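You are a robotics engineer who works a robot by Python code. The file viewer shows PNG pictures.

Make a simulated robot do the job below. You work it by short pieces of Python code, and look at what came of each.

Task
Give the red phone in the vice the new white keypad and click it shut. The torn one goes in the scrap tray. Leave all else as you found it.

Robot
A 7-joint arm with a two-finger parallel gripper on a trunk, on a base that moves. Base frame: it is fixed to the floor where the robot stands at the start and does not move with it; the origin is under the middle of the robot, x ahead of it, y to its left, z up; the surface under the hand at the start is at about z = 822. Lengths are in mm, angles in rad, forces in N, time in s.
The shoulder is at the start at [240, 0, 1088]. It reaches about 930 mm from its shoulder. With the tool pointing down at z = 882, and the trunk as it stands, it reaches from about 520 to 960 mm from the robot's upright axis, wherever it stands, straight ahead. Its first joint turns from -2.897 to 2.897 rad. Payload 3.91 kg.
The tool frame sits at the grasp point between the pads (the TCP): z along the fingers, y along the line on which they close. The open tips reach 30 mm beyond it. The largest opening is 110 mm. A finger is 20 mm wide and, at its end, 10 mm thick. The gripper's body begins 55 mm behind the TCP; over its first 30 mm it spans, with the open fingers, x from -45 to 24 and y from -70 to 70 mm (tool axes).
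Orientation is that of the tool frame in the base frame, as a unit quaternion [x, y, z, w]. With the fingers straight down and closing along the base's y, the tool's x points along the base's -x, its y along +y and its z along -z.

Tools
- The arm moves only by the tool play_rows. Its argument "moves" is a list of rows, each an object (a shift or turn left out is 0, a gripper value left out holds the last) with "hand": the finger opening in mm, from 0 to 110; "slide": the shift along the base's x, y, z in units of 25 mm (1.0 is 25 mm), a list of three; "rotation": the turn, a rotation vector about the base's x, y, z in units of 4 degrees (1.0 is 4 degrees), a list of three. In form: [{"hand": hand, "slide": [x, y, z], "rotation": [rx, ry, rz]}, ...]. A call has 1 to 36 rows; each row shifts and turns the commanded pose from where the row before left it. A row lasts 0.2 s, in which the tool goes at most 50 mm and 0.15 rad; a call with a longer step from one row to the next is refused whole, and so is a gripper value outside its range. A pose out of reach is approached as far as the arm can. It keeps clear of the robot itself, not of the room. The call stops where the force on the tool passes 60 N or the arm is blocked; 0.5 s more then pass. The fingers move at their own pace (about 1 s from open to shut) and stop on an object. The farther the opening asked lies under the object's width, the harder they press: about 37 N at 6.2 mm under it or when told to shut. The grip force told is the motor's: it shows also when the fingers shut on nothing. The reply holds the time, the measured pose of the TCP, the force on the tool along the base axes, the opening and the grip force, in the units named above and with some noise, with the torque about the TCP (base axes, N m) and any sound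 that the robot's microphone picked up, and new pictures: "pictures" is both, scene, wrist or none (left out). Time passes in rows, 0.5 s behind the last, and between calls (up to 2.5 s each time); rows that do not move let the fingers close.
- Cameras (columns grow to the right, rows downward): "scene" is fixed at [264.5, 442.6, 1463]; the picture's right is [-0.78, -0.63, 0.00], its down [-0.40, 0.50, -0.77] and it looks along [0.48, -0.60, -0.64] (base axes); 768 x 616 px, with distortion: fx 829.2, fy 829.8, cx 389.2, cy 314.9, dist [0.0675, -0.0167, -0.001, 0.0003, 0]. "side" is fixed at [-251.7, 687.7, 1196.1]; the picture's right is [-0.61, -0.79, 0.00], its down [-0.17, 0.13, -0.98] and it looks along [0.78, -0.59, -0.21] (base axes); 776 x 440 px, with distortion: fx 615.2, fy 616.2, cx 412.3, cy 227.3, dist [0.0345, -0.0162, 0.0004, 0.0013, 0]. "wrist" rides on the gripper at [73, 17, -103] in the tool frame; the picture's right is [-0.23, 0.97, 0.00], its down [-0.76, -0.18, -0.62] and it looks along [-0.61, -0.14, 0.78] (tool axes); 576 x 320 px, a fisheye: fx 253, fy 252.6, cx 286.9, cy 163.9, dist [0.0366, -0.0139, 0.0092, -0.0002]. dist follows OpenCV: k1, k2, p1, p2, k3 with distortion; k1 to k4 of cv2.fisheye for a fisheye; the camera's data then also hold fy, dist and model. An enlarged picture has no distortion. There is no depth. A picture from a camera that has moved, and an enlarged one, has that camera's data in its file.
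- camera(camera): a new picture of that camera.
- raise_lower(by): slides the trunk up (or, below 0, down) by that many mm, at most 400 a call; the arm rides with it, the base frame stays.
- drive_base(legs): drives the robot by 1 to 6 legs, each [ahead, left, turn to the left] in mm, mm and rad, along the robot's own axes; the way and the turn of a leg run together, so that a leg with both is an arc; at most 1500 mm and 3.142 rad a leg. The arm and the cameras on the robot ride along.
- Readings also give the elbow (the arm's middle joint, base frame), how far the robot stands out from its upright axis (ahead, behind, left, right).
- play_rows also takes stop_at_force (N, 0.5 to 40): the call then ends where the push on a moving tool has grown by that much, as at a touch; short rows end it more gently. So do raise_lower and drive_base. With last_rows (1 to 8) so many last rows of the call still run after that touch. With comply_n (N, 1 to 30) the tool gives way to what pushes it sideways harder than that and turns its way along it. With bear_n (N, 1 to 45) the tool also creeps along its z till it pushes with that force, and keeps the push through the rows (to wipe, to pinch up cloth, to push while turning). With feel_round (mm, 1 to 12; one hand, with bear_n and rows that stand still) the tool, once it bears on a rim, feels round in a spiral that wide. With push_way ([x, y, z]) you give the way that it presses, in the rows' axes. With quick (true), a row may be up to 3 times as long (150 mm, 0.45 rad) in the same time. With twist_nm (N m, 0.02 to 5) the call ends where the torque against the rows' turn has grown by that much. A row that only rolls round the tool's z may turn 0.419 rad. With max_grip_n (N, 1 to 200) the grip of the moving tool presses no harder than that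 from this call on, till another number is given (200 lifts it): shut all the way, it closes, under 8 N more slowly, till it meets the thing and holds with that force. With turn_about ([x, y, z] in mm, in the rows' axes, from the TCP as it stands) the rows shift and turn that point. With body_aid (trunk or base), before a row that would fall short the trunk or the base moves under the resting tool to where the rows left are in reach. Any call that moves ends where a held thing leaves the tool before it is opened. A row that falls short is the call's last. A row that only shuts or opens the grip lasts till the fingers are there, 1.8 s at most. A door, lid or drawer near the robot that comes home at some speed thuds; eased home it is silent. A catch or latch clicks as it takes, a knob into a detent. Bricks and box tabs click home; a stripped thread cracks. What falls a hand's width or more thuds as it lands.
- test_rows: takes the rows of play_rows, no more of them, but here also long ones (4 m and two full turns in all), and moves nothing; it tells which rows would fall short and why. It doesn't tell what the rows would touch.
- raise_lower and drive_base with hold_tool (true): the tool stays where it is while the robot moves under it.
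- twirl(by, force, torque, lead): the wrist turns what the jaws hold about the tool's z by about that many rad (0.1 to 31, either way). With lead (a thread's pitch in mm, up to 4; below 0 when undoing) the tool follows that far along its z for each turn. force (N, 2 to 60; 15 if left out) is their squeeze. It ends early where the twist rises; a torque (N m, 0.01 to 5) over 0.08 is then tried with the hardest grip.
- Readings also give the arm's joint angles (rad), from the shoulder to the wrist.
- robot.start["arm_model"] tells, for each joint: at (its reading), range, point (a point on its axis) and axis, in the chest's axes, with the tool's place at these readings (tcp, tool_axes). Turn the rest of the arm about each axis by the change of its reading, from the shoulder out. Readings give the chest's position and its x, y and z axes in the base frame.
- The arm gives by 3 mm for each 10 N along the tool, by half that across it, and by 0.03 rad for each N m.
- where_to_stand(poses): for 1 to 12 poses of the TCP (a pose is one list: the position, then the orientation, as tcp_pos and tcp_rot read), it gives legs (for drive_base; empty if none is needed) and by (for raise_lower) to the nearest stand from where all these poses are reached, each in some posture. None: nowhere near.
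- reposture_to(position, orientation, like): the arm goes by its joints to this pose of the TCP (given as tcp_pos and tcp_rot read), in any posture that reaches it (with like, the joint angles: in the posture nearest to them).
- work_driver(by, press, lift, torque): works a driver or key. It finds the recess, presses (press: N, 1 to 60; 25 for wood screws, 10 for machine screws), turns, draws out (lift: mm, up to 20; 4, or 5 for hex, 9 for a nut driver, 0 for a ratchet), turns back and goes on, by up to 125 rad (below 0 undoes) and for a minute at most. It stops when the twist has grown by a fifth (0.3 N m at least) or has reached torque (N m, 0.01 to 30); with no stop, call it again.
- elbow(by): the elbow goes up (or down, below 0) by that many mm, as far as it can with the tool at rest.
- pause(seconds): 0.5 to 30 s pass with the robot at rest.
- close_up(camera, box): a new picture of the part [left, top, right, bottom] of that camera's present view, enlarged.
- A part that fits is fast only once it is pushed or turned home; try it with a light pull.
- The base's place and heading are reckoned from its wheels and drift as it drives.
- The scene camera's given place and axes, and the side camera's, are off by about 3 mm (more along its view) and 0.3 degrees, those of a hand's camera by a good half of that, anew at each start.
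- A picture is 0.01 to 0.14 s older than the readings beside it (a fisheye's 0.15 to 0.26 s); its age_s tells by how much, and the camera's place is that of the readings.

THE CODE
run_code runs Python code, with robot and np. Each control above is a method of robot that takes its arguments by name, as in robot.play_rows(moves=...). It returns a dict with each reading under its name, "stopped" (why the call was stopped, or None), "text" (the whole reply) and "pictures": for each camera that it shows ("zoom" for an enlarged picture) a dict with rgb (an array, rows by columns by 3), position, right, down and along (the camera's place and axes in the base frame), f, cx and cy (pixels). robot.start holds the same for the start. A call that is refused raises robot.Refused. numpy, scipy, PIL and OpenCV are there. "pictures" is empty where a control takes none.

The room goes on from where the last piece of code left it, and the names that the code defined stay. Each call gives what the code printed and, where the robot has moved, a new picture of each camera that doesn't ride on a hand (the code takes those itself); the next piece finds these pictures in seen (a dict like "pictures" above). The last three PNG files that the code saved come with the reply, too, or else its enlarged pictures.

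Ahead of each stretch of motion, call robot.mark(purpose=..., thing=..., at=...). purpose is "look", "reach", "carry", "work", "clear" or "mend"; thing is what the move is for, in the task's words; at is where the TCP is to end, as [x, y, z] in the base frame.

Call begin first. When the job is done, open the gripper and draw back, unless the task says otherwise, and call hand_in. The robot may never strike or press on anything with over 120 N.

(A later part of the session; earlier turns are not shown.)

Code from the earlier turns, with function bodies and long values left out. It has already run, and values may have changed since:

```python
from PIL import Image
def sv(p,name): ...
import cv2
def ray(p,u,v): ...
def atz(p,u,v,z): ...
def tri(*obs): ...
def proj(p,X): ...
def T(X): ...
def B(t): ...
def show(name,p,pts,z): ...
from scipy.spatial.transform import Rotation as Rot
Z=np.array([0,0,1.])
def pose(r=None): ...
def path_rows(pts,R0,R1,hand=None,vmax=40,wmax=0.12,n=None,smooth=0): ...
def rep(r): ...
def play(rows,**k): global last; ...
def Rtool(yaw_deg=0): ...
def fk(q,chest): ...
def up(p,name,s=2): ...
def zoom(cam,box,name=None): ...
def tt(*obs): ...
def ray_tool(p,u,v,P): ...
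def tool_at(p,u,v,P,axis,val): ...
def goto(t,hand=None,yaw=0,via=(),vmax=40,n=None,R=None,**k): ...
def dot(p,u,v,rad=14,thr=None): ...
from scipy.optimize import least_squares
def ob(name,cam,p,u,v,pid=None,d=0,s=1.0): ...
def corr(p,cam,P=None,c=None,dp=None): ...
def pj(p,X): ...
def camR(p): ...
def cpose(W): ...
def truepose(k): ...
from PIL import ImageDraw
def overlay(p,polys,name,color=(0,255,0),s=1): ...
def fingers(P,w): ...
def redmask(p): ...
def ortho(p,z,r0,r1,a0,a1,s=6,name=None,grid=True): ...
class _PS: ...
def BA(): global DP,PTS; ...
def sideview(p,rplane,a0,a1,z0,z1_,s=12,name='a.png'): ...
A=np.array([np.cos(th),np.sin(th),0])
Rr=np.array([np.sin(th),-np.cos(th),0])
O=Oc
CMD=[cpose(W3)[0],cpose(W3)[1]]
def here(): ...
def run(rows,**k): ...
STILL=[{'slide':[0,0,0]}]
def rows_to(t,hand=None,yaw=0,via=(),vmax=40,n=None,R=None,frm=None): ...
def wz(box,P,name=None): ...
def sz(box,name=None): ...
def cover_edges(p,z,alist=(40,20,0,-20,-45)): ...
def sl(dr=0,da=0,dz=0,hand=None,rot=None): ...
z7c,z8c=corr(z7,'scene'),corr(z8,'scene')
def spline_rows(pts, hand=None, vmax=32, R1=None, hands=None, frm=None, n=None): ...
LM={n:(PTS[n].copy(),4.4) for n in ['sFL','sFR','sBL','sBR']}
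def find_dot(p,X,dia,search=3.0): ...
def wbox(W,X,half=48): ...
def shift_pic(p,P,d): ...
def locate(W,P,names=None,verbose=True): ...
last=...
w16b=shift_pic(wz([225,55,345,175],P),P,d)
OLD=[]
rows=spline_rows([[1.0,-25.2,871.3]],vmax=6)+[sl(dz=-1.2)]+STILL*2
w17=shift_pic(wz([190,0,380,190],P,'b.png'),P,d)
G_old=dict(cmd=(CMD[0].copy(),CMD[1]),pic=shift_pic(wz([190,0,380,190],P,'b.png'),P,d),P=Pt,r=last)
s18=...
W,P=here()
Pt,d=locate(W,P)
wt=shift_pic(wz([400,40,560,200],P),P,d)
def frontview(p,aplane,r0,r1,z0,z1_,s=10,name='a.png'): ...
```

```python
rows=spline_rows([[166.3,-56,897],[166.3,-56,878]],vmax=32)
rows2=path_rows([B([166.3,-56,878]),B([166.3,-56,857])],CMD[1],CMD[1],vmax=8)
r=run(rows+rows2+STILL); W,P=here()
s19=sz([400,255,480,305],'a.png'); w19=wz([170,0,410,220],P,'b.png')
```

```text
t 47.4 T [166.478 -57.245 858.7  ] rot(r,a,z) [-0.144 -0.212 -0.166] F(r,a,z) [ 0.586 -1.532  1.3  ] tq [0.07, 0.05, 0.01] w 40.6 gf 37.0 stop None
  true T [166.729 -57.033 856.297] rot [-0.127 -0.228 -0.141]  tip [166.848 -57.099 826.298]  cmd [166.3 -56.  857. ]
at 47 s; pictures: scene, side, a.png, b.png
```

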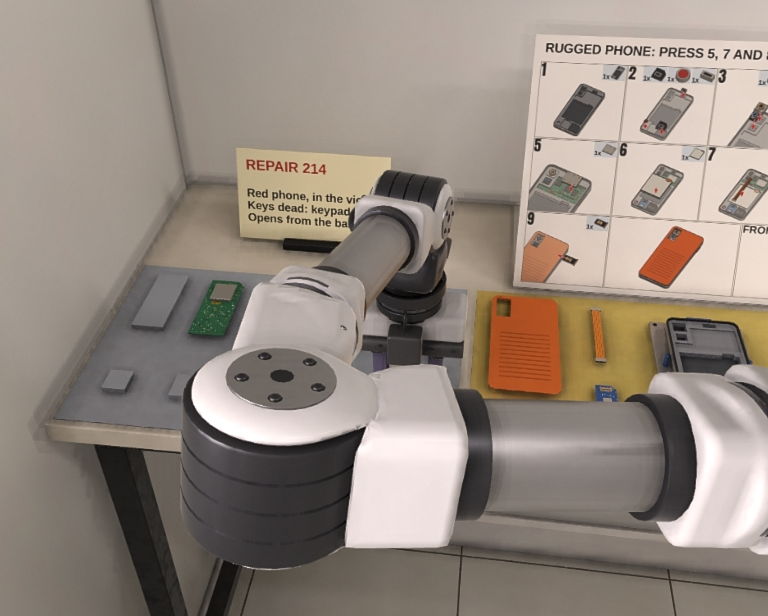

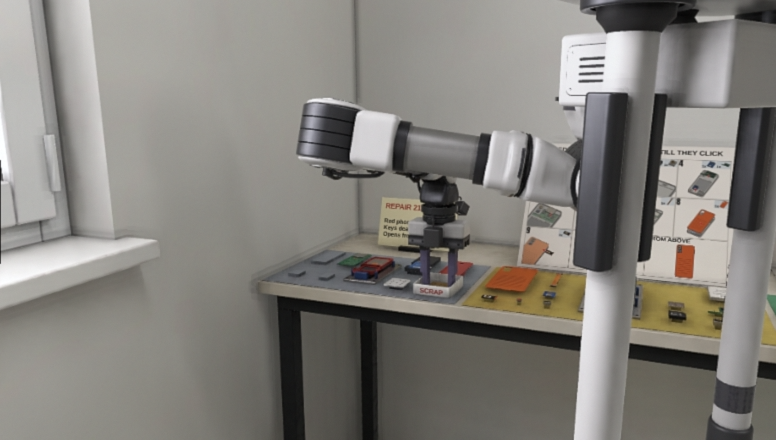

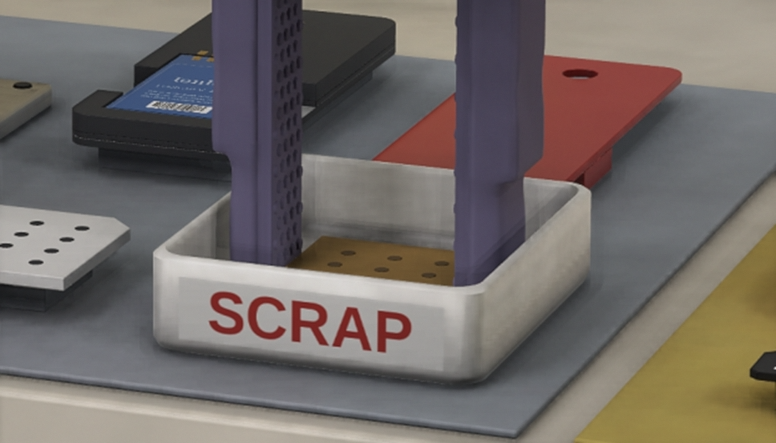

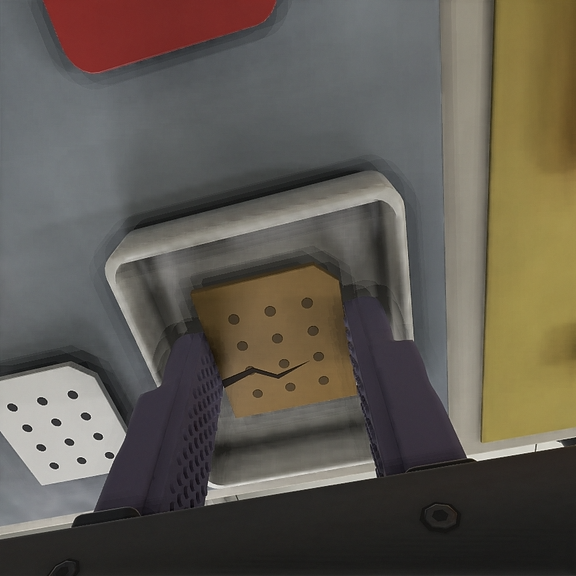

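```python
robot.mark(purpose="clear",thing="torn keypad",at=B([166,-56,882]).tolist())
r=run([sl(dz=0.5,hand=45)]+STILL)
up_rows=path_rows([CMD[0],B([166.3,-56,876])],CMD[1],CMD[1],n=2)
robot.mark(purpose="reach",thing="new white keypad",at=B([85,-70.2,860.6]).tolist())
rows=spline_rows([[166.3,-56,897],[86,-68.5,897],[86,-68.5,868]],vmax=28,frm=(B([166.3,-56,876]),CMD[1]))
for i,row in enumerate(rows):
    if i>=2: row['hand']=49.
r=run(up_rows+rows+STILL*2); W,P=here(); Pt,d=locate(W,P)
s20=sz([375,255,445,305],'a.png'); w20=shift_pic(wz([170,0,410,220],P,'b.png'),P,d)
```

```text
t 48.4 T [166.478 -57.245 858.7  ] rot(r,a,z) [-0.044 -0.156 -0.322] F(r,a,z) [ 0.308 -0.071  0.7  ] tq [0.01, 0.01, -0.01] w 44.8 gf 0.2 stop None
t 50.7 T [ 84.481 -70.095 868.6  ] rot(r,a,z) [-0.044 -0.156 -0.322] F(r,a,z) [0.005 0.583 0.9  ] tq [-0.01, -0.02, 0.04] w 48.8 gf 0.1 stop None
  true T [ 85.383 -69.926 868.111] rot [-0.128 -0.182 -0.264]  tip [ 85.478 -69.993 838.112]  cmd [ 86.  -68.5 868. ]
  located [ 85.01  -69.3   868.542] rot [-0.127 -0.148 -0.034] tip [ 85.087 -69.367 838.542] ['sFL', 'sFR', 'k0', 'k1', 'k2', 'k3', 'k4', 'k5', 'k6', 'k7', 'k8', 'k9', 'k10', 'k11'] maxres 1.9222651143075982
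at 51 s; pictures: scene, side, a.png, b.png
```

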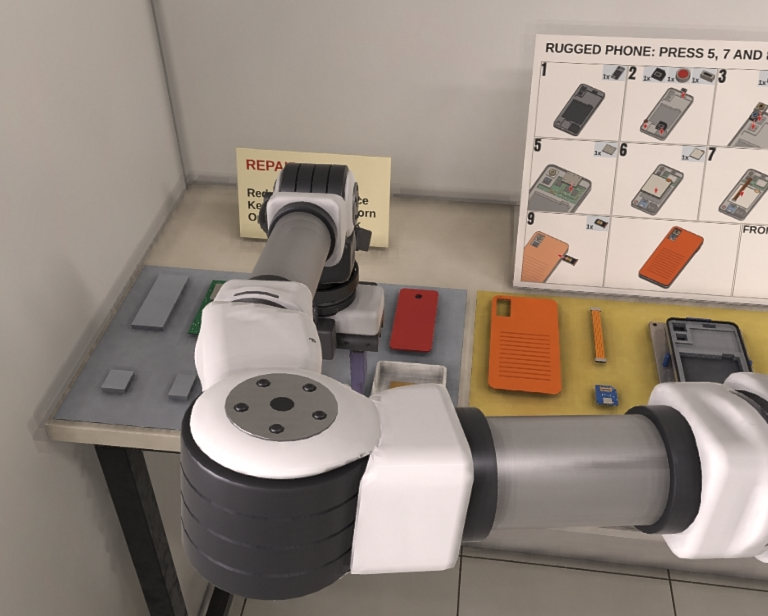

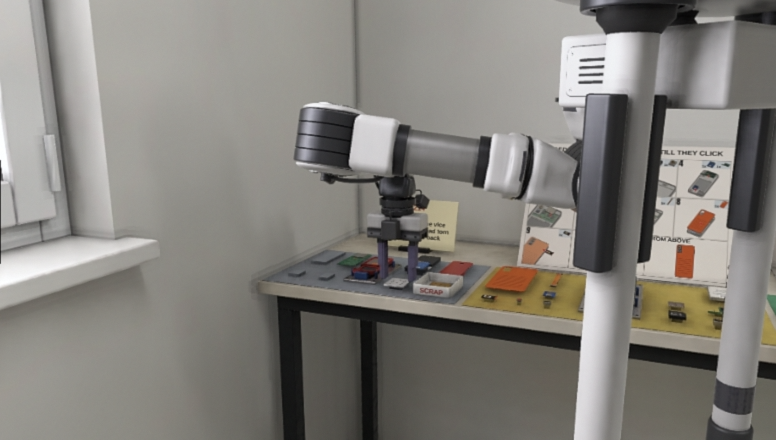

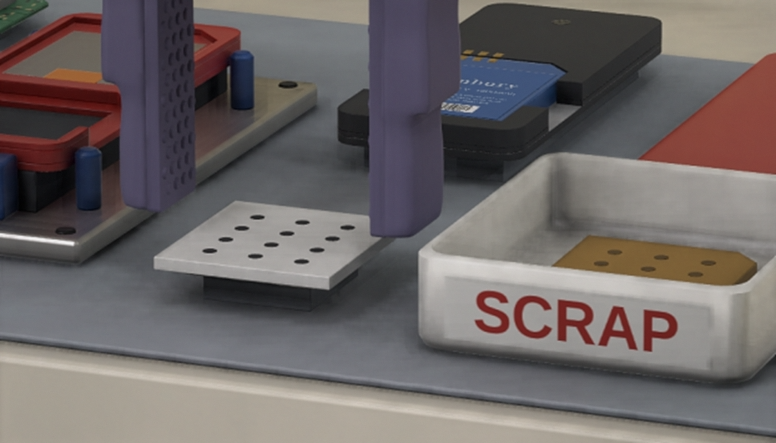

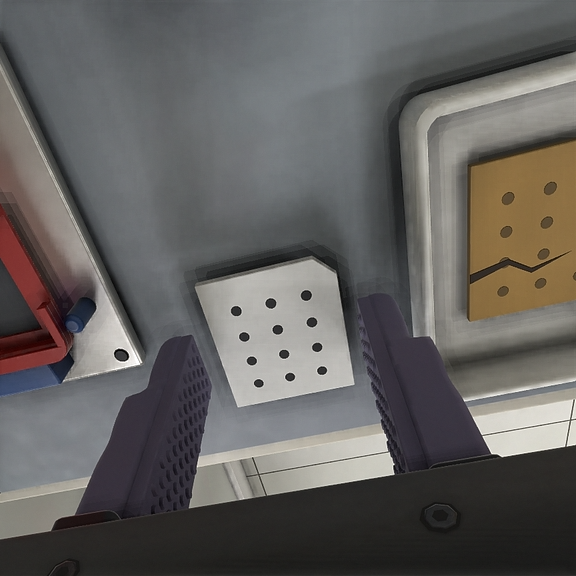

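```python
r=run([sl(0,-0.5,-4),sl(0,-0.3,-2.8),sl(0,0,-1.2)]+STILL*2); W,P=here(); Pt,d=locate(W,P)
s21=sz([375,262,430,298],'a.png')
tip=T(Pt[0]+Pt[1].apply([0,0,30]))
if abs(tip[2]-830.5)<0.45 and abs(tip[1]+70.15)<0.9:
    r=run([sl(hand=34)]+STILL*3); W,P=here(); Pt,d=locate(W,P)
    w21=shift_pic(wz([190,0,380,190],P,'b.png'),P,d); s21b=sz([375,262,430,298],'c.png')
```

```text
t 51.8 T [ 84.803 -70.527 858.9  ] rot(r,a,z) [ 0.     0.    -0.322] F(r,a,z) [ 0.52  -1.257 -0.5  ] tq [0.03, 0.0, 0.02] w 48.8 gf 0.1 stop None
  true T [ 86.394 -70.63  860.861] rot [-0.015 -0.203 -0.181]  tip [ 86.501 -70.638 830.861]  cmd [ 86.  -69.3 860. ]
  located [ 85.398 -70.454 859.88 ] rot [-0.017 -0.192 -0.023] tip [ 85.498 -70.463 829.88 ] ['sFL', 'sFR', 'k0', 'k1', 'k2', 'k3', 'k4', 'k5', 'k6', 'k7', 'k8', 'k9', 'k10', 'k11'] maxres 1.5630734834002524
at 52 s; pictures: scene, side, a.png
```

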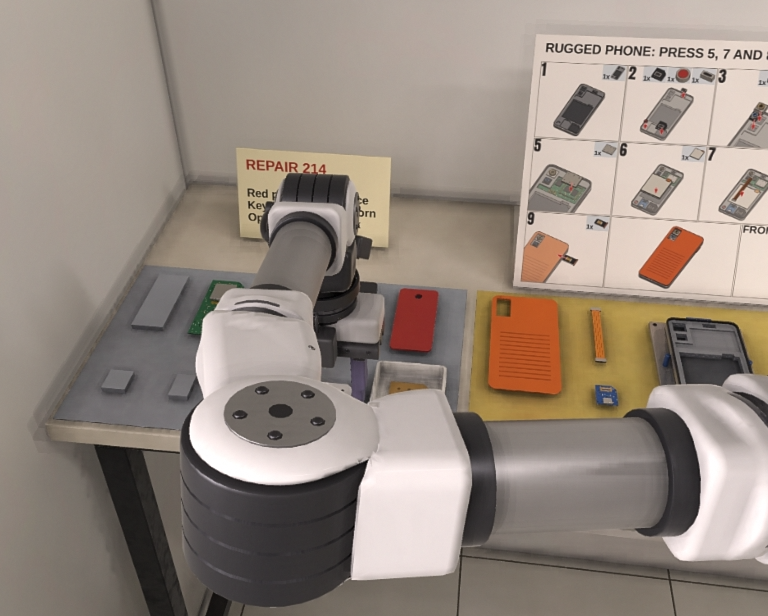

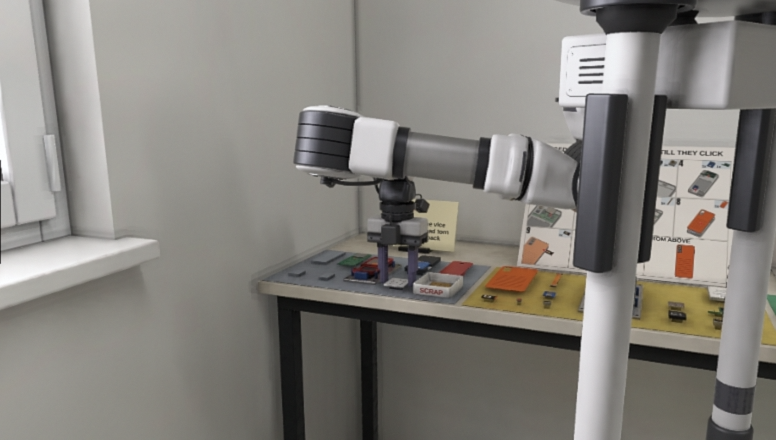

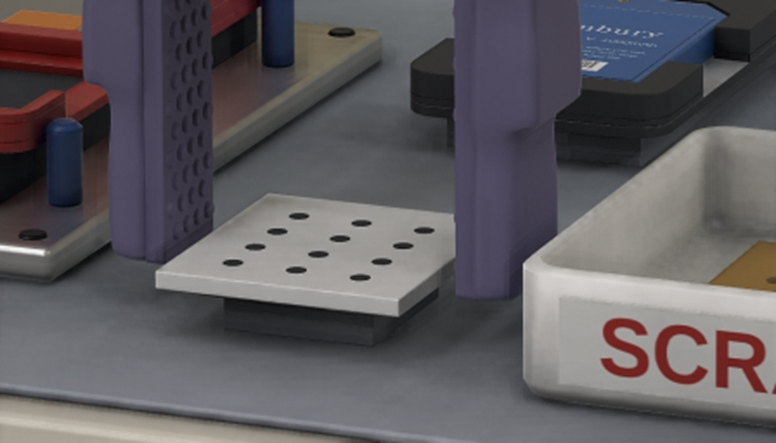

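```python
r=run([sl(-0.4,0.3,0.7,hand=46),sl(hand=34)]+STILL*3); W,P=here(); Pt,d=locate(W,P)
w21=shift_pic(wz([190,0,380,190],P,'b.png'),P,d); s21b=sz([375,262,430,298],'c.png')
def in_tool(p,P):
    # picture with its camera data expressed in the tool frame
    q=dict(p); q['position']=P[1].inv().apply(p['position']-P[0])
    for k in('right','down','along'): q[k]=P[1].inv().apply(p[k])
    return q
def fit_dots(pt,uv0,rad=12):
    # rigid pose (tool frame) of the 3x4 dot grid
    model=np.array([[(1.5-i)*9.11,(j-1)*11.0,0] for i in range(4) for j in range(3)])
    obs=[(k,np.array(dot(pt,*uv,rad))) for k,uv in uv0.items()]
    def res(x):
        R=Rot.from_rotvec(np.radians(x[3:])); return np.concatenate([pj(pt,R.apply(model[k])+x[:3])-uv for k,uv in obs])
    s=least_squares(res,[-1,0,27.5,0,0,0]); return s.x,np.abs(s.fun).max()
model=np.array([[(1.5-i)*9.11,(j-1)*11.0,0] for i in range(4) for j in range(3)])
po=in_tool(G_old['pic'],G_old['P']); pn=in_tool(w21,Pt)
print(fit_dots(po,{k:pj(po,model[k]+[-1.1,0,27.5]) for k in range(12) if k not in(6,7)}))
print(fit_dots(pn,{k:pj(pn,model[k]+[-1.1,0,27.5]) for k in range(12)}))
```

```text
t 53.4 T [ 84.926 -70.134 860.7  ] rot(r,a,z) [ 0.     0.    -0.322] F(r,a,z) [-0.19  -0.118 -0.9  ] tq [0.01, 0.0, -0.01] w 41.0 gf 35.9 stop None
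  true T [ 86.389 -70.883 860.449] rot [-0.076 -0.169 -0.163]  tip [ 86.478 -70.923 830.449]  cmd [ 85.6 -69.  860.7]
  located [ 85.014 -70.734 860.553] rot [-0.075 -0.103  0.141] tip [ 85.068 -70.773 830.554] ['sFL', 'sFR', 'k0', 'k1', 'k2', 'k3', 'k4', 'k5', 'k6', 'k7', 'k8', 'k9', 'k10', 'k11'] maxres 0.7454506848083836
(array([-0.849, -0.022, 27.81 ,  0.429,  0.234, -0.177]), np.float64(0.09613530792637448))
(array([-0.191, -0.062, 26.93 , -1.806,  0.048, -0.166]), np.float64(0.19123595597494614))
at 53 s; pictures: scene, side, b.png, c.png
```

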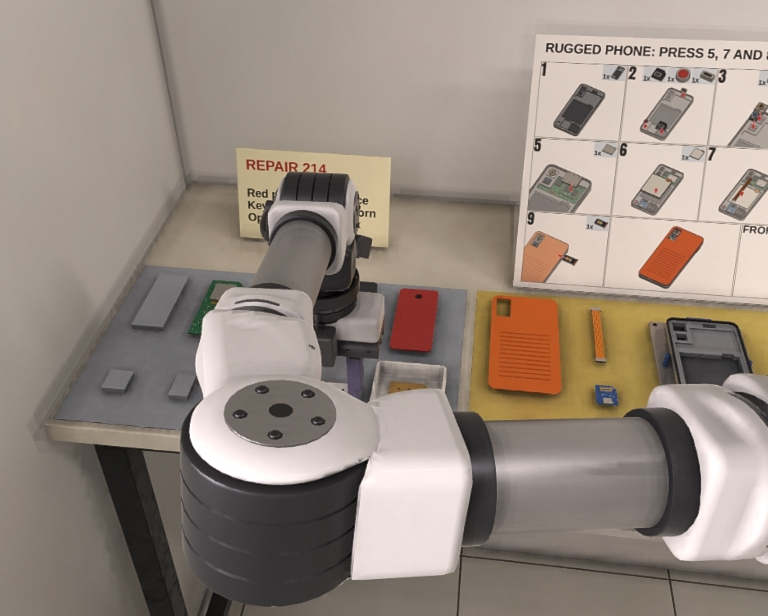

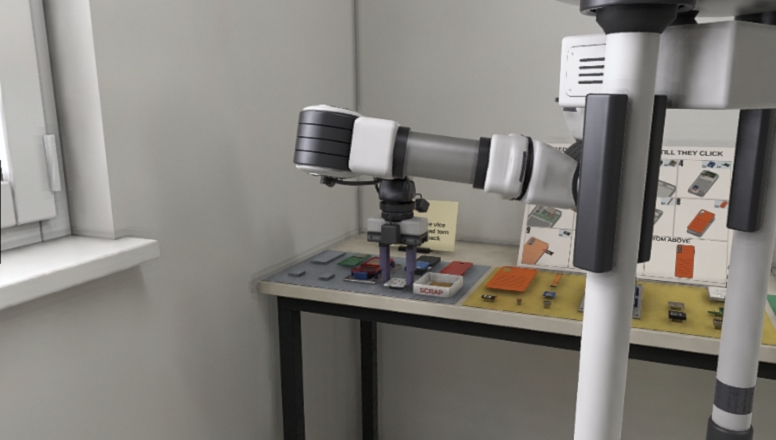

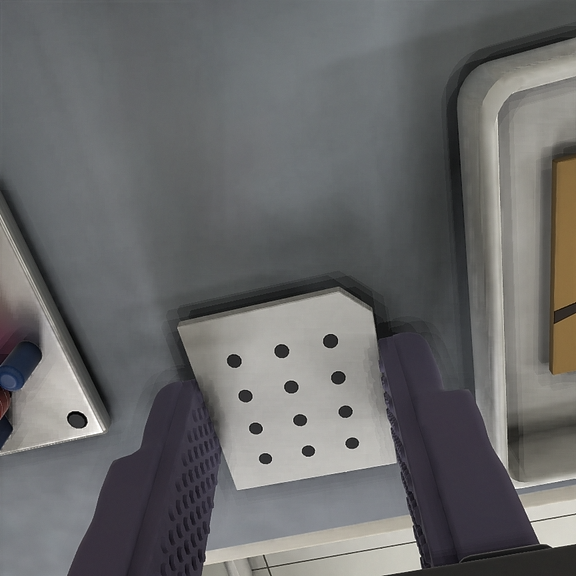

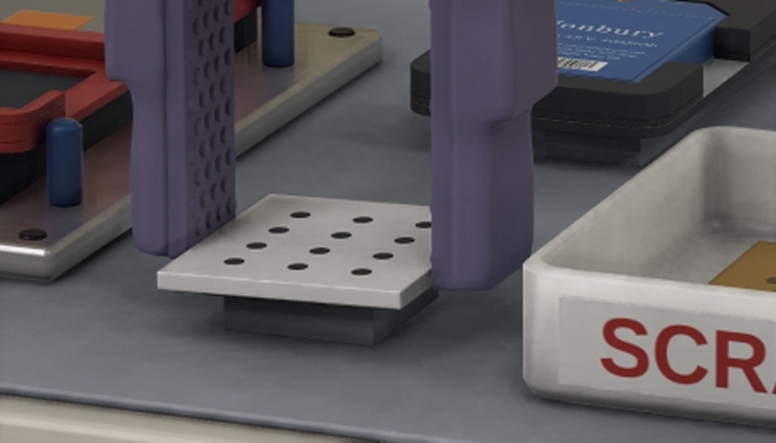

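```python
for i in range(12): LM.pop('k%d'%i,None)
SC=14
def patch(p,t,h):
    im,rr,aa=ortho(p,t[2],t[0]-h,t[0]+h,t[1]-h,t[1]+h,SC)
    return im
def feat(im):
    g=np.log(im.astype(np.float32)+12); g=cv2.GaussianBlur(g,(0,0),1.6)
    gx=cv2.Sobel(g,cv2.CV_32F,1,0); gy=cv2.Sobel(g,cv2.CV_32F,0,1)
    return np.sqrt((gx**2+gy**2).sum(2))**0.8
def templates(p,pts,h=3.0): return [(np.array(t,float),feat(patch(p,t,h)),h) for t in pts]
def match(p,tp,search=3.0,minq=0.6):
    t,f0,h=tp
    u,v=pj(p,B(t)); H,Wd=p['rgb'].shape[:2]
    if not(8<u<Wd-8 and 8<v<H-8): return None
    f=feat(patch(p,t,h+search)); c=cv2.matchTemplate(f,f0,cv2.TM_CCOEFF_NORMED)
    y,x=np.unravel_index(c.argmax(),c.shape)
    if c.max()<minq or x in(0,c.shape[1]-1) or y in(0,c.shape[0]-1): return None
    dx=0.5*(c[y,x-1]-c[y,x+1])/(c[y,x-1]-2*c[y,x]+c[y,x+1]); dy=0.5*(c[y-1,x]-c[y+1,x])/(c[y-1,x]-2*c[y,x]+c[y+1,x])
    off=np.array([(x+dx)/SC-search,-((y+dy)/SC-search),0])
    return pj(p,B(t+off)),off,c.max()
def locate2(p,P,tps,rs=0.12,verbose=True,ps=1.2):
    d=np.zeros(6)
    for it in range(2):
        q=shift_pic(p,P,d); obs=[]
        for i,tp in enumerate(tps):
            m=match(q,tp,3.0 if it==0 else 1.0)
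            if m: obs.append((i,B(tp[0]),m[0],m[2]))
        def res(d):
            q=shift_pic(p,P,d)
            return np.r_[np.concatenate([(pj(q,X)-uv)/(0.06*p['f']/((X-p['position'])@p['along'])) for i,X,uv,c in obs]),d/[ps,ps,ps,rs,rs,rs]]
        s=least_squares(res,d,loss='soft_l1'); d=s.x
    Pt=(P[0]+d[:3],Rot.from_rotvec(np.radians(d[3:]))*P[1]); e=np.degrees((Pt[1]*Rtool().inv()).as_rotvec())
    if verbose: print('  located2',T(Pt[0]),'rot',np.array([e@Rr,e@A,e[2]]),'tip',T(Pt[0]+Pt[1].apply([0,0,30])),[o[0] for o in obs],'res',np.abs(s.fun[:-6]).reshape(-1,2).max(1).round(1))
    return Pt,d
ortho(G_old['pic'],843,-40,40,-65,60,7,'a.png')
TP_shell=templates(G_old['pic'],[(-7,10,843),(7,10,843),(-7,2,843),(7,2,843),(-18,2,843),(18,2,843),(-18,46.5,843),(18,46.5,843),(-26.5,45,843),(-30,-65.5,827.8)],2.5)
print(locate2(w17,(cpose(W)[0]*0+w17['position'],Rtool()),TP_shell,verbose=False)[1])
robot.mark(purpose="carry",thing="new white keypad",at=B([0,-27.8,870]).tolist())
rows=spline_rows([[85.6,-69,892],[1.0,-25.8,892],[1.0,-25.8,878]],vmax=24)
r=run(rows+STILL*2); W,P=here()
w22=wz([190,0,380,190],P,'b.png'); Pt,d=locate2(w22,P,TP_shell); w22=shift_pic(w22,P,d)
s22=sz([348,250,398,280],'c.png')
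pn=in_tool(w22,Pt); xn,e=fit_dots(pn,{k:pj(pn,model[k]+[-0.2,0,26.9]) for k in range(12)}); print(xn,e)
```

```text
[-0.095 -0.02   0.118 -0.007 -0.018 -0.022]
t 55.5 T [  0.219 -28.077 878.5  ] rot(r,a,z) [ 0.     0.    -0.322] F(r,a,z) [-0.209 -0.341  0.8  ] tq [0.01, -0.01, -0.01] w 41.0 gf 36.1 stop None
  true T [  2.433 -28.091 877.702] rot [-0.03  -0.124 -0.187]  tip [  2.498 -28.107 847.703]  cmd [  1.  -25.8 878. ]
  located2 [  0.836 -28.186 878.431] rot [-0.108 -0.028 -0.151] tip [  0.851 -28.242 848.431] [0, 1, 2, 3, 4, 5, 6, 8, 9] res [0.3 0.3 0.3 0.3 0.4 0.7 0.8 0.5 0.4]
[-0.192 -0.072 26.961 -1.706  0.065 -0.16 ] 0.21798154221886534
at 56 s; pictures: scene, side, a.png, b.png, c.png
```

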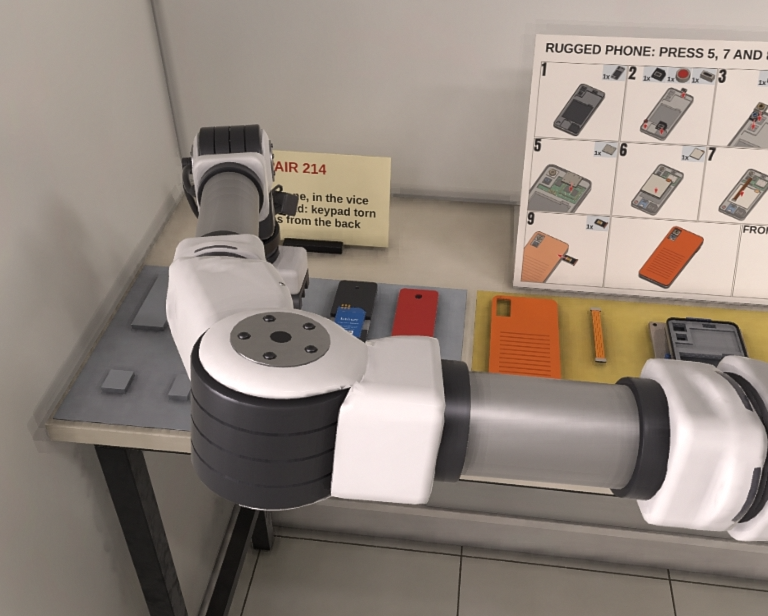

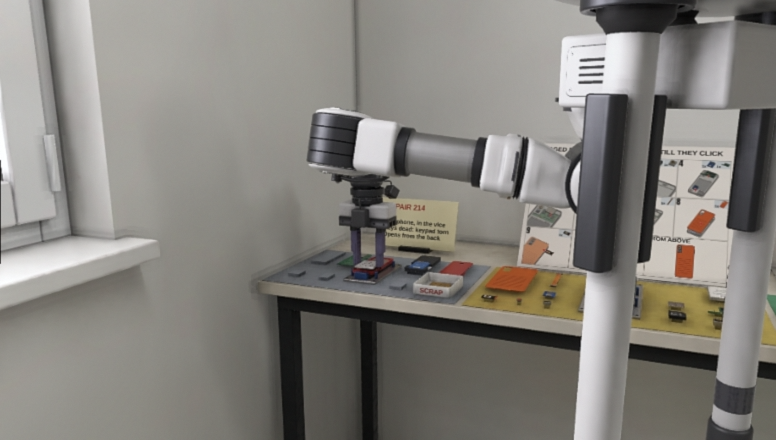

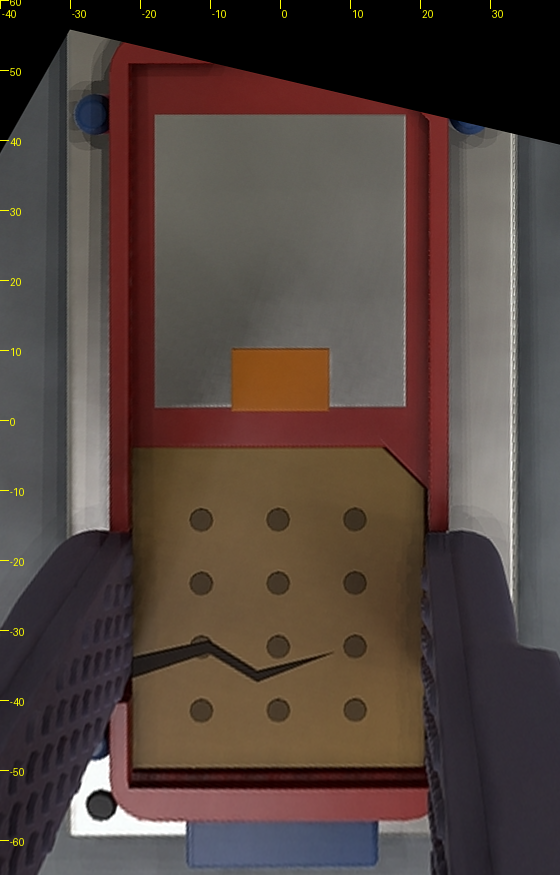

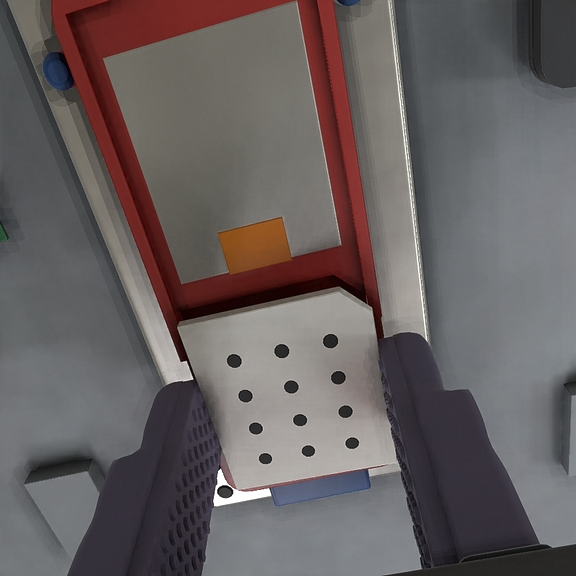

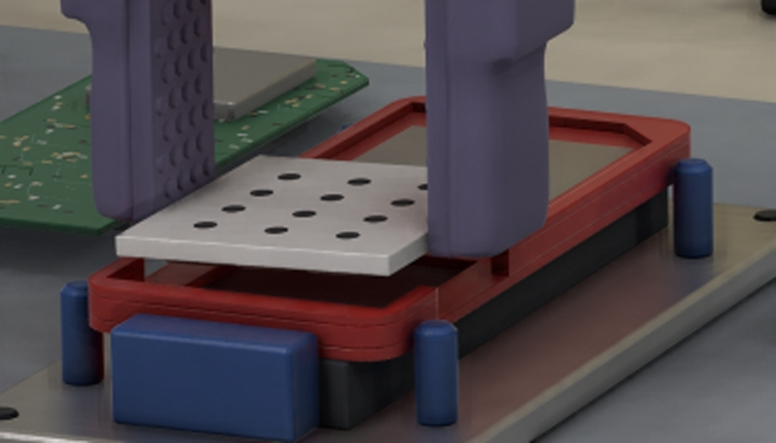

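```python
def kp_world(Pt,x):
    c=Pt[0]+Pt[1].apply(x[:3]); e=np.degrees((Pt[1]*Rot.from_rotvec(np.radians(x[3:]))*Rtool().inv()).as_rotvec()); return T(c),np.array([e@Rr,e@A,e[2]])
print(kp_world(Pt,xn))
r=run([sl(-0.5,0.15,-1.2),sl(-0.35,0.1,-0.9)]+STILL*2); W,P=here()
w22=wz([190,0,380,190],P,'b.png'); Pt,d=locate2(w22,P,TP_shell); w22=shift_pic(w22,P,d)
print(kp_world(Pt,xn))
```

```text
(array([  0.777, -28.429, 851.47 ]), array([-0.045, -1.734,  0.01 ]))
t 56.4 T [  1.102 -27.21  875.7  ] rot(r,a,z) [ 0.     0.    -0.322] F(r,a,z) [-0.047  0.498 -0.3  ] tq [0.0, -0.04, 0.01] w 41.0 gf 36.7 stop None
  true T [  0.929 -27.256 875.672] rot [-0.088 -0.144 -0.19 ]  tip [  1.005 -27.302 845.672]  cmd [  0.15 -25.55 875.9 ]
  located2 [ -0.436 -27.368 875.936] rot [-0.116 -0.073 -0.13 ] tip [ -0.398 -27.429 845.936] [0, 1, 2, 3, 4, 5, 6, 8, 9] res [0.3 0.3 0.2 0.4 0.3 0.5 0.6 0.8 0.3]
(array([ -0.475, -27.615, 848.975]), array([-0.053, -1.779,  0.031]))
at 56 s; pictures: scene, side, b.png
```

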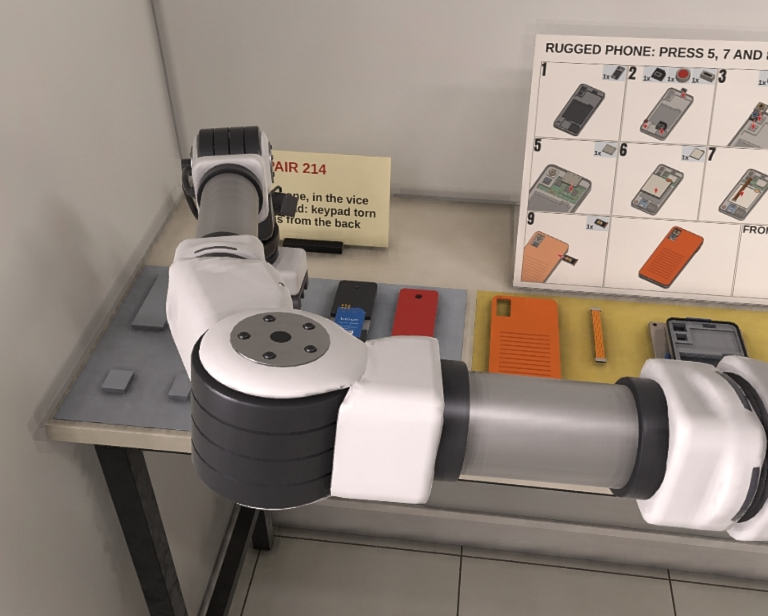

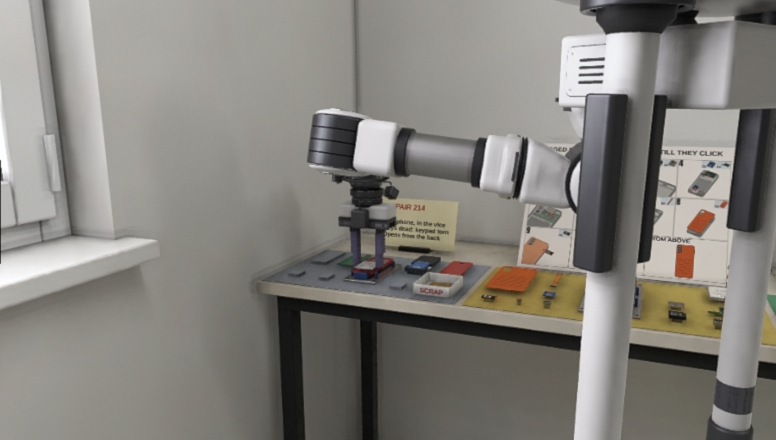

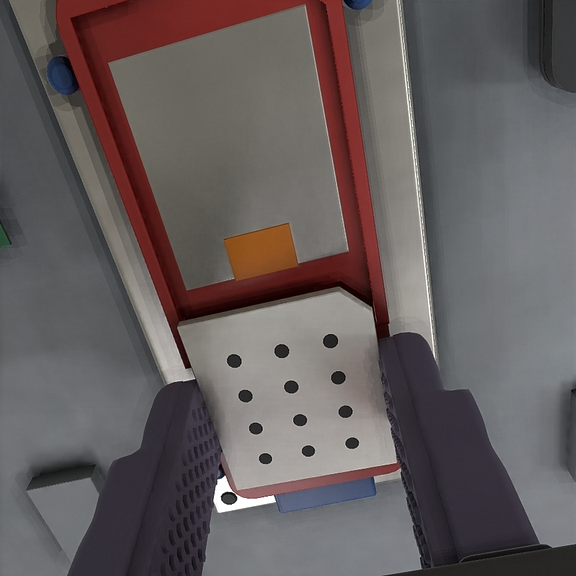

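```python
robot.mark(purpose="work",thing="new white keypad",at=B([0,-27.8,870.3]).tolist())
rows=[sl(0.35,-0.45,-0.2)]+[sl(dz=-0.7)]*9
r=run(rows,stop_at_force=3)
r=robot.pause(seconds=0.5); last=r; rep(r); W,P=here()
w23=wz([190,0,380,190],P,'b.png'); Pt,d=locate2(w23,P,TP_shell); w23=shift_pic(w23,P,d)
pn=in_tool(w23,Pt); xn,e=fit_dots(pn,{k:pj(pn,model[k]+[-0.2,0,26.9]) for k in range(12)}); print(xn,e)
print(kp_world(Pt,xn)); s23=sz([348,250,398,280],'c.png')
```

```text
t 58.7 T [ -0.164 -26.787 872.6  ] rot(r,a,z) [ 0.     0.    -0.322] F(r,a,z) [-0.228 -0.564  0.6  ] tq [-0.01, 0.04, 0.05] w 41.0 gf 36.3 stop stopped in row 9: the force on the tool changed by as much as was asked; the commanded pose now lies on the row's line, as far along as the tool got
!! stopped; CMD unknown
t: 58.7
tcp_pos: [795.9, 6.9, 872.6]
tcp_rot: [0.871, -0.491, 0.0, 0.0]
force: [-0.1, 0.6, 0.6]
ft_torque: [-0.01, 0.04, 0.05]
grip_width: 41.0
gripper_force: 36.3
joint angles: [-0.794, 1.698, 1.717, 1.585, 1.442, 1.426, 0.253]
elbow: [516.0, 229.1, 1126.4]
joints allow a turn about the tool's z of: [2.618, -3.491]
trunk travel left (down, up): [-601.0, 82.0]
robot x, y, heading: [-2.3, -1.6, 0.003]
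stands out: [856.0, 340.0, 340.0, 340.0]
chest position: [140.3, 0.4, 1086.8]
chest axes: [[1.0, 0.0, 0.0001], [0.0, 1.0, 0.0], [-0.0001, 0.0, 1.0]]
stopped in row 9: the force on the tool changed by as much as was asked; the commanded pose now lies on the row's line, as far along as the tool got
t 59.2 T [ -0.164 -26.787 872.6  ] rot(r,a,z) [ 0.     0.    -0.322] F(r,a,z) [ 0.721  0.028 -0.5  ] tq [0.01, 0.02, 0.0] w 41.0 gf 36.2 stop None
  true T [  0.595 -26.65  872.488] rot [-0.084 -0.067 -0.173]  tip [  0.631 -26.694 842.488]  cmd [  0.15 -25.55 875.9 ]
  located2 [ -0.187 -27.699 872.66 ] rot [-0.12  -0.035 -0.121] tip [ -0.169 -27.761 842.66 ] [0, 1, 2, 3, 4, 5, 6, 8, 9] res [0.1 0.1 0.  0.2 0.3 0.3 0.5 0.4 0.1]
[-0.197 -0.064 26.951 -1.758  0.023 -0.152] 0.19538277215093558
(array([ -0.236, -27.952, 845.709]), array([-0.098, -1.792,  0.033]))
at 59 s; pictures: scene, side, b.png, c.png
```

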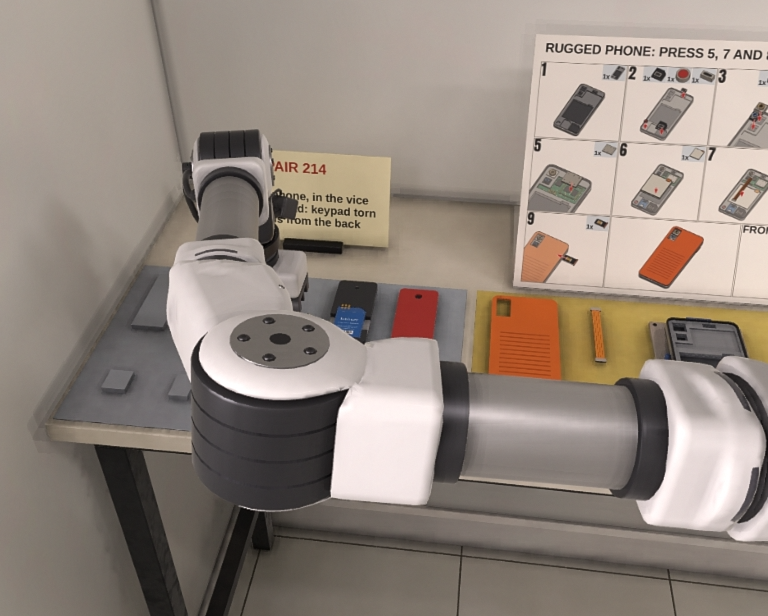

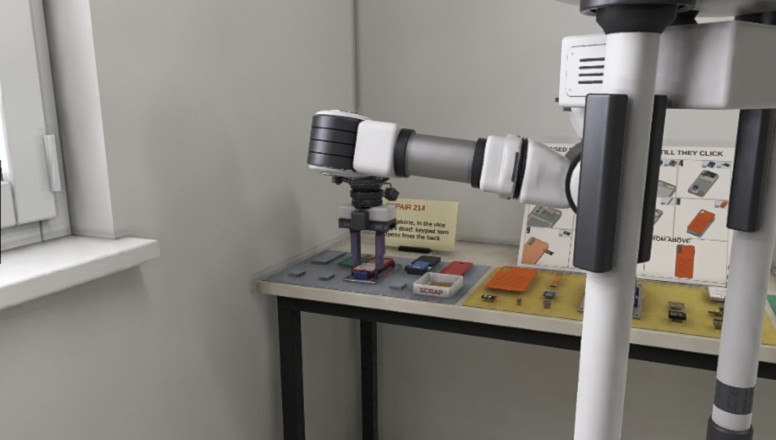

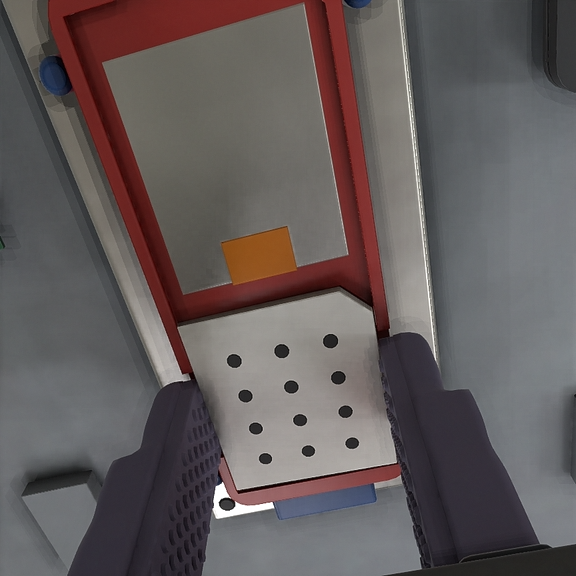

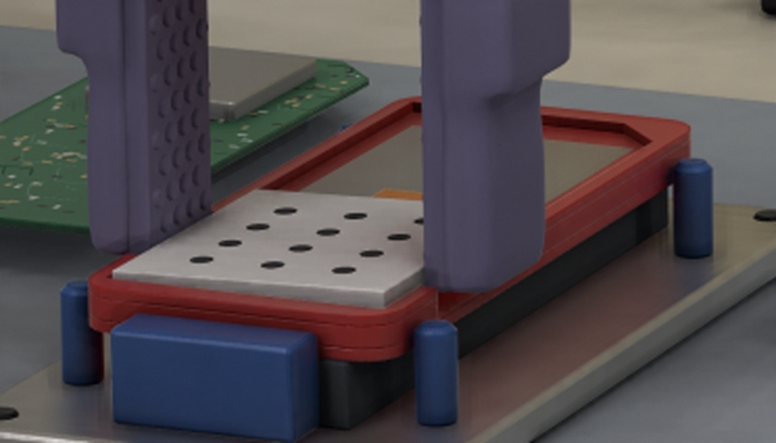

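```python
CMD[0]=B([0.5,-26.0,872.5])
r=run([sl(0.2,-0.2,-0.3),sl(dz=-0.9),sl(dz=-0.9)]+STILL*3); W,P=here()
w23=wz([190,0,380,190],P,'b.png'); Pt,d=locate2(w23,P,TP_shell); w23=shift_pic(w23,P,d)
pn=in_tool(w23,Pt); xn,e=fit_dots(pn,{k:pj(pn,model[k]+[-0.2,0,26.9]) for k in range(12)}); print(xn,e)
print(kp_world(Pt,xn)); s23=sz([348,250,398,280],'c.png')
tq=np.array(r['ft_torque']); print(tq@Rr,tq@A)
```

```text
t 60.4 T [  1.102 -27.21  870.   ] rot(r,a,z) [ 0.     0.    -0.322] F(r,a,z) [ 0.316 -1.015  0.   ] tq [0.02, 0.0, 0.01] w 41.0 gf 36.6 stop None
  true T [  1.173 -29.241 870.69 ] rot [-0.029 -0.166 -0.137]  tip [  1.26  -29.257 840.69 ]  cmd [  0.7 -26.2 870.4]
  located2 [ -0.259 -27.728 870.408] rot [-0.101 -0.109 -0.142] tip [ -0.202 -27.781 840.408] [0, 1, 2, 3, 4, 5, 6, 8, 9] res [0.1 0.1 0.  0.2 0.3 0.4 0.8 0.6 0.2]
[-0.226 -0.063 26.99  -1.755  0.021 -0.148] 0.19611811539368773
(array([ -0.271, -28.001, 843.418]), array([-0.083, -1.865,  0.008]))
-0.017052803287081843 0.010449971294318978
at 60 s; pictures: scene, side, b.png, c.png
```

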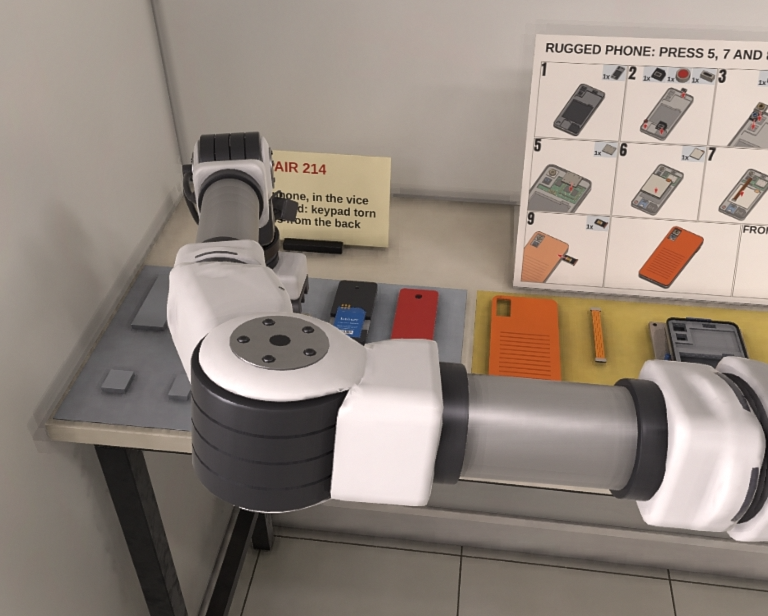

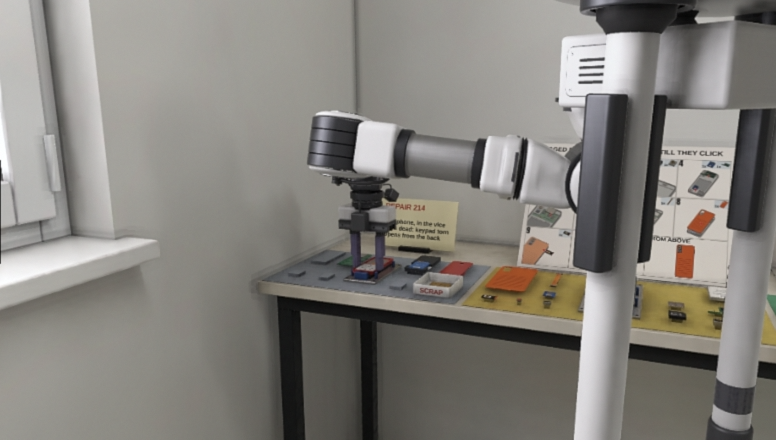

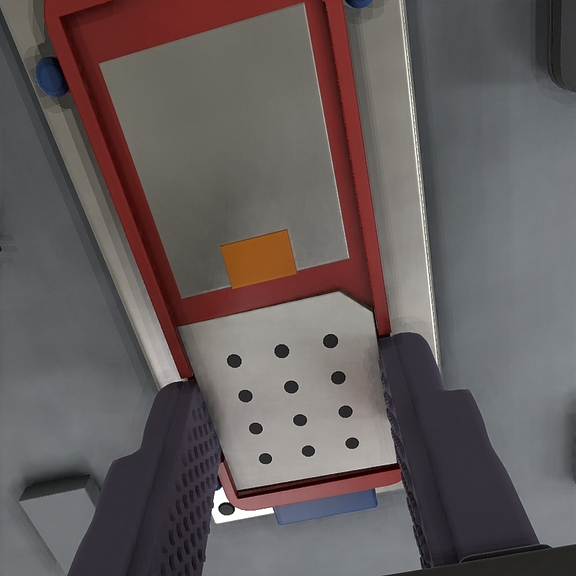

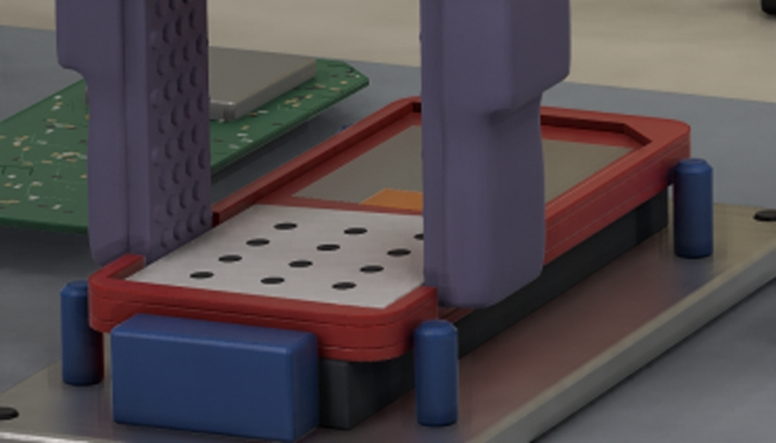

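```python
robot.mark(purpose="clear",thing="new white keypad",at=B([0,-27.8,890]).tolist())
r=run([sl(dz=-0.2,hand=48)]+STILL*2); W,P=here()
w24=wz([190,0,380,190],P,'b.png'); Pt,d=locate2(w24,P,TP_shell); w24=shift_pic(w24,P,d)
pn=in_tool(w24,Pt); xn,e=fit_dots(pn,{k:pj(pn,model[k]+[-0.2,0,27.5]) for k in range(12)}); print(xn,e)
print(kp_world(Pt,xn),'old:',kp_world(G_old['P'],np.array([-0.849,-0.022,27.81,0.429,0.234,-0.177]))); s24=sz([348,250,398,280],'c.png')
```

```text
t 61.8 T [  1.049 -27.296 870.   ] rot(r,a,z) [ 0.     0.    -0.322] F(r,a,z) [ 0.132 -0.55   0.1  ] tq [0.0, 0.0, -0.01] w 47.9 gf 0.0 stop None
  true T [  1.18  -29.252 870.696] rot [-0.034 -0.167 -0.132]  tip [  1.268 -29.27  840.696]  cmd [  0.7 -26.2 870.2]
  located2 [ -0.246 -27.739 870.447] rot [-0.101 -0.11  -0.14 ] tip [ -0.188 -27.792 840.447] [0, 1, 2, 3, 4, 5, 6, 8, 9] res [0.1 0.2 0.1 0.3 0.5 0.5 0.9 0.5 0.2]
[-0.331  0.014 27.831  0.305  0.198  0.025] 0.16169555300820093
(array([ -0.179, -28.12 , 842.617]), array([ 0.096,  0.194, -0.165])) old: (array([ -0.361, -28.008, 842.581]), array([0.062, 0.361, 0.027]))
at 62 s; pictures: scene, side, b.png, c.png
```

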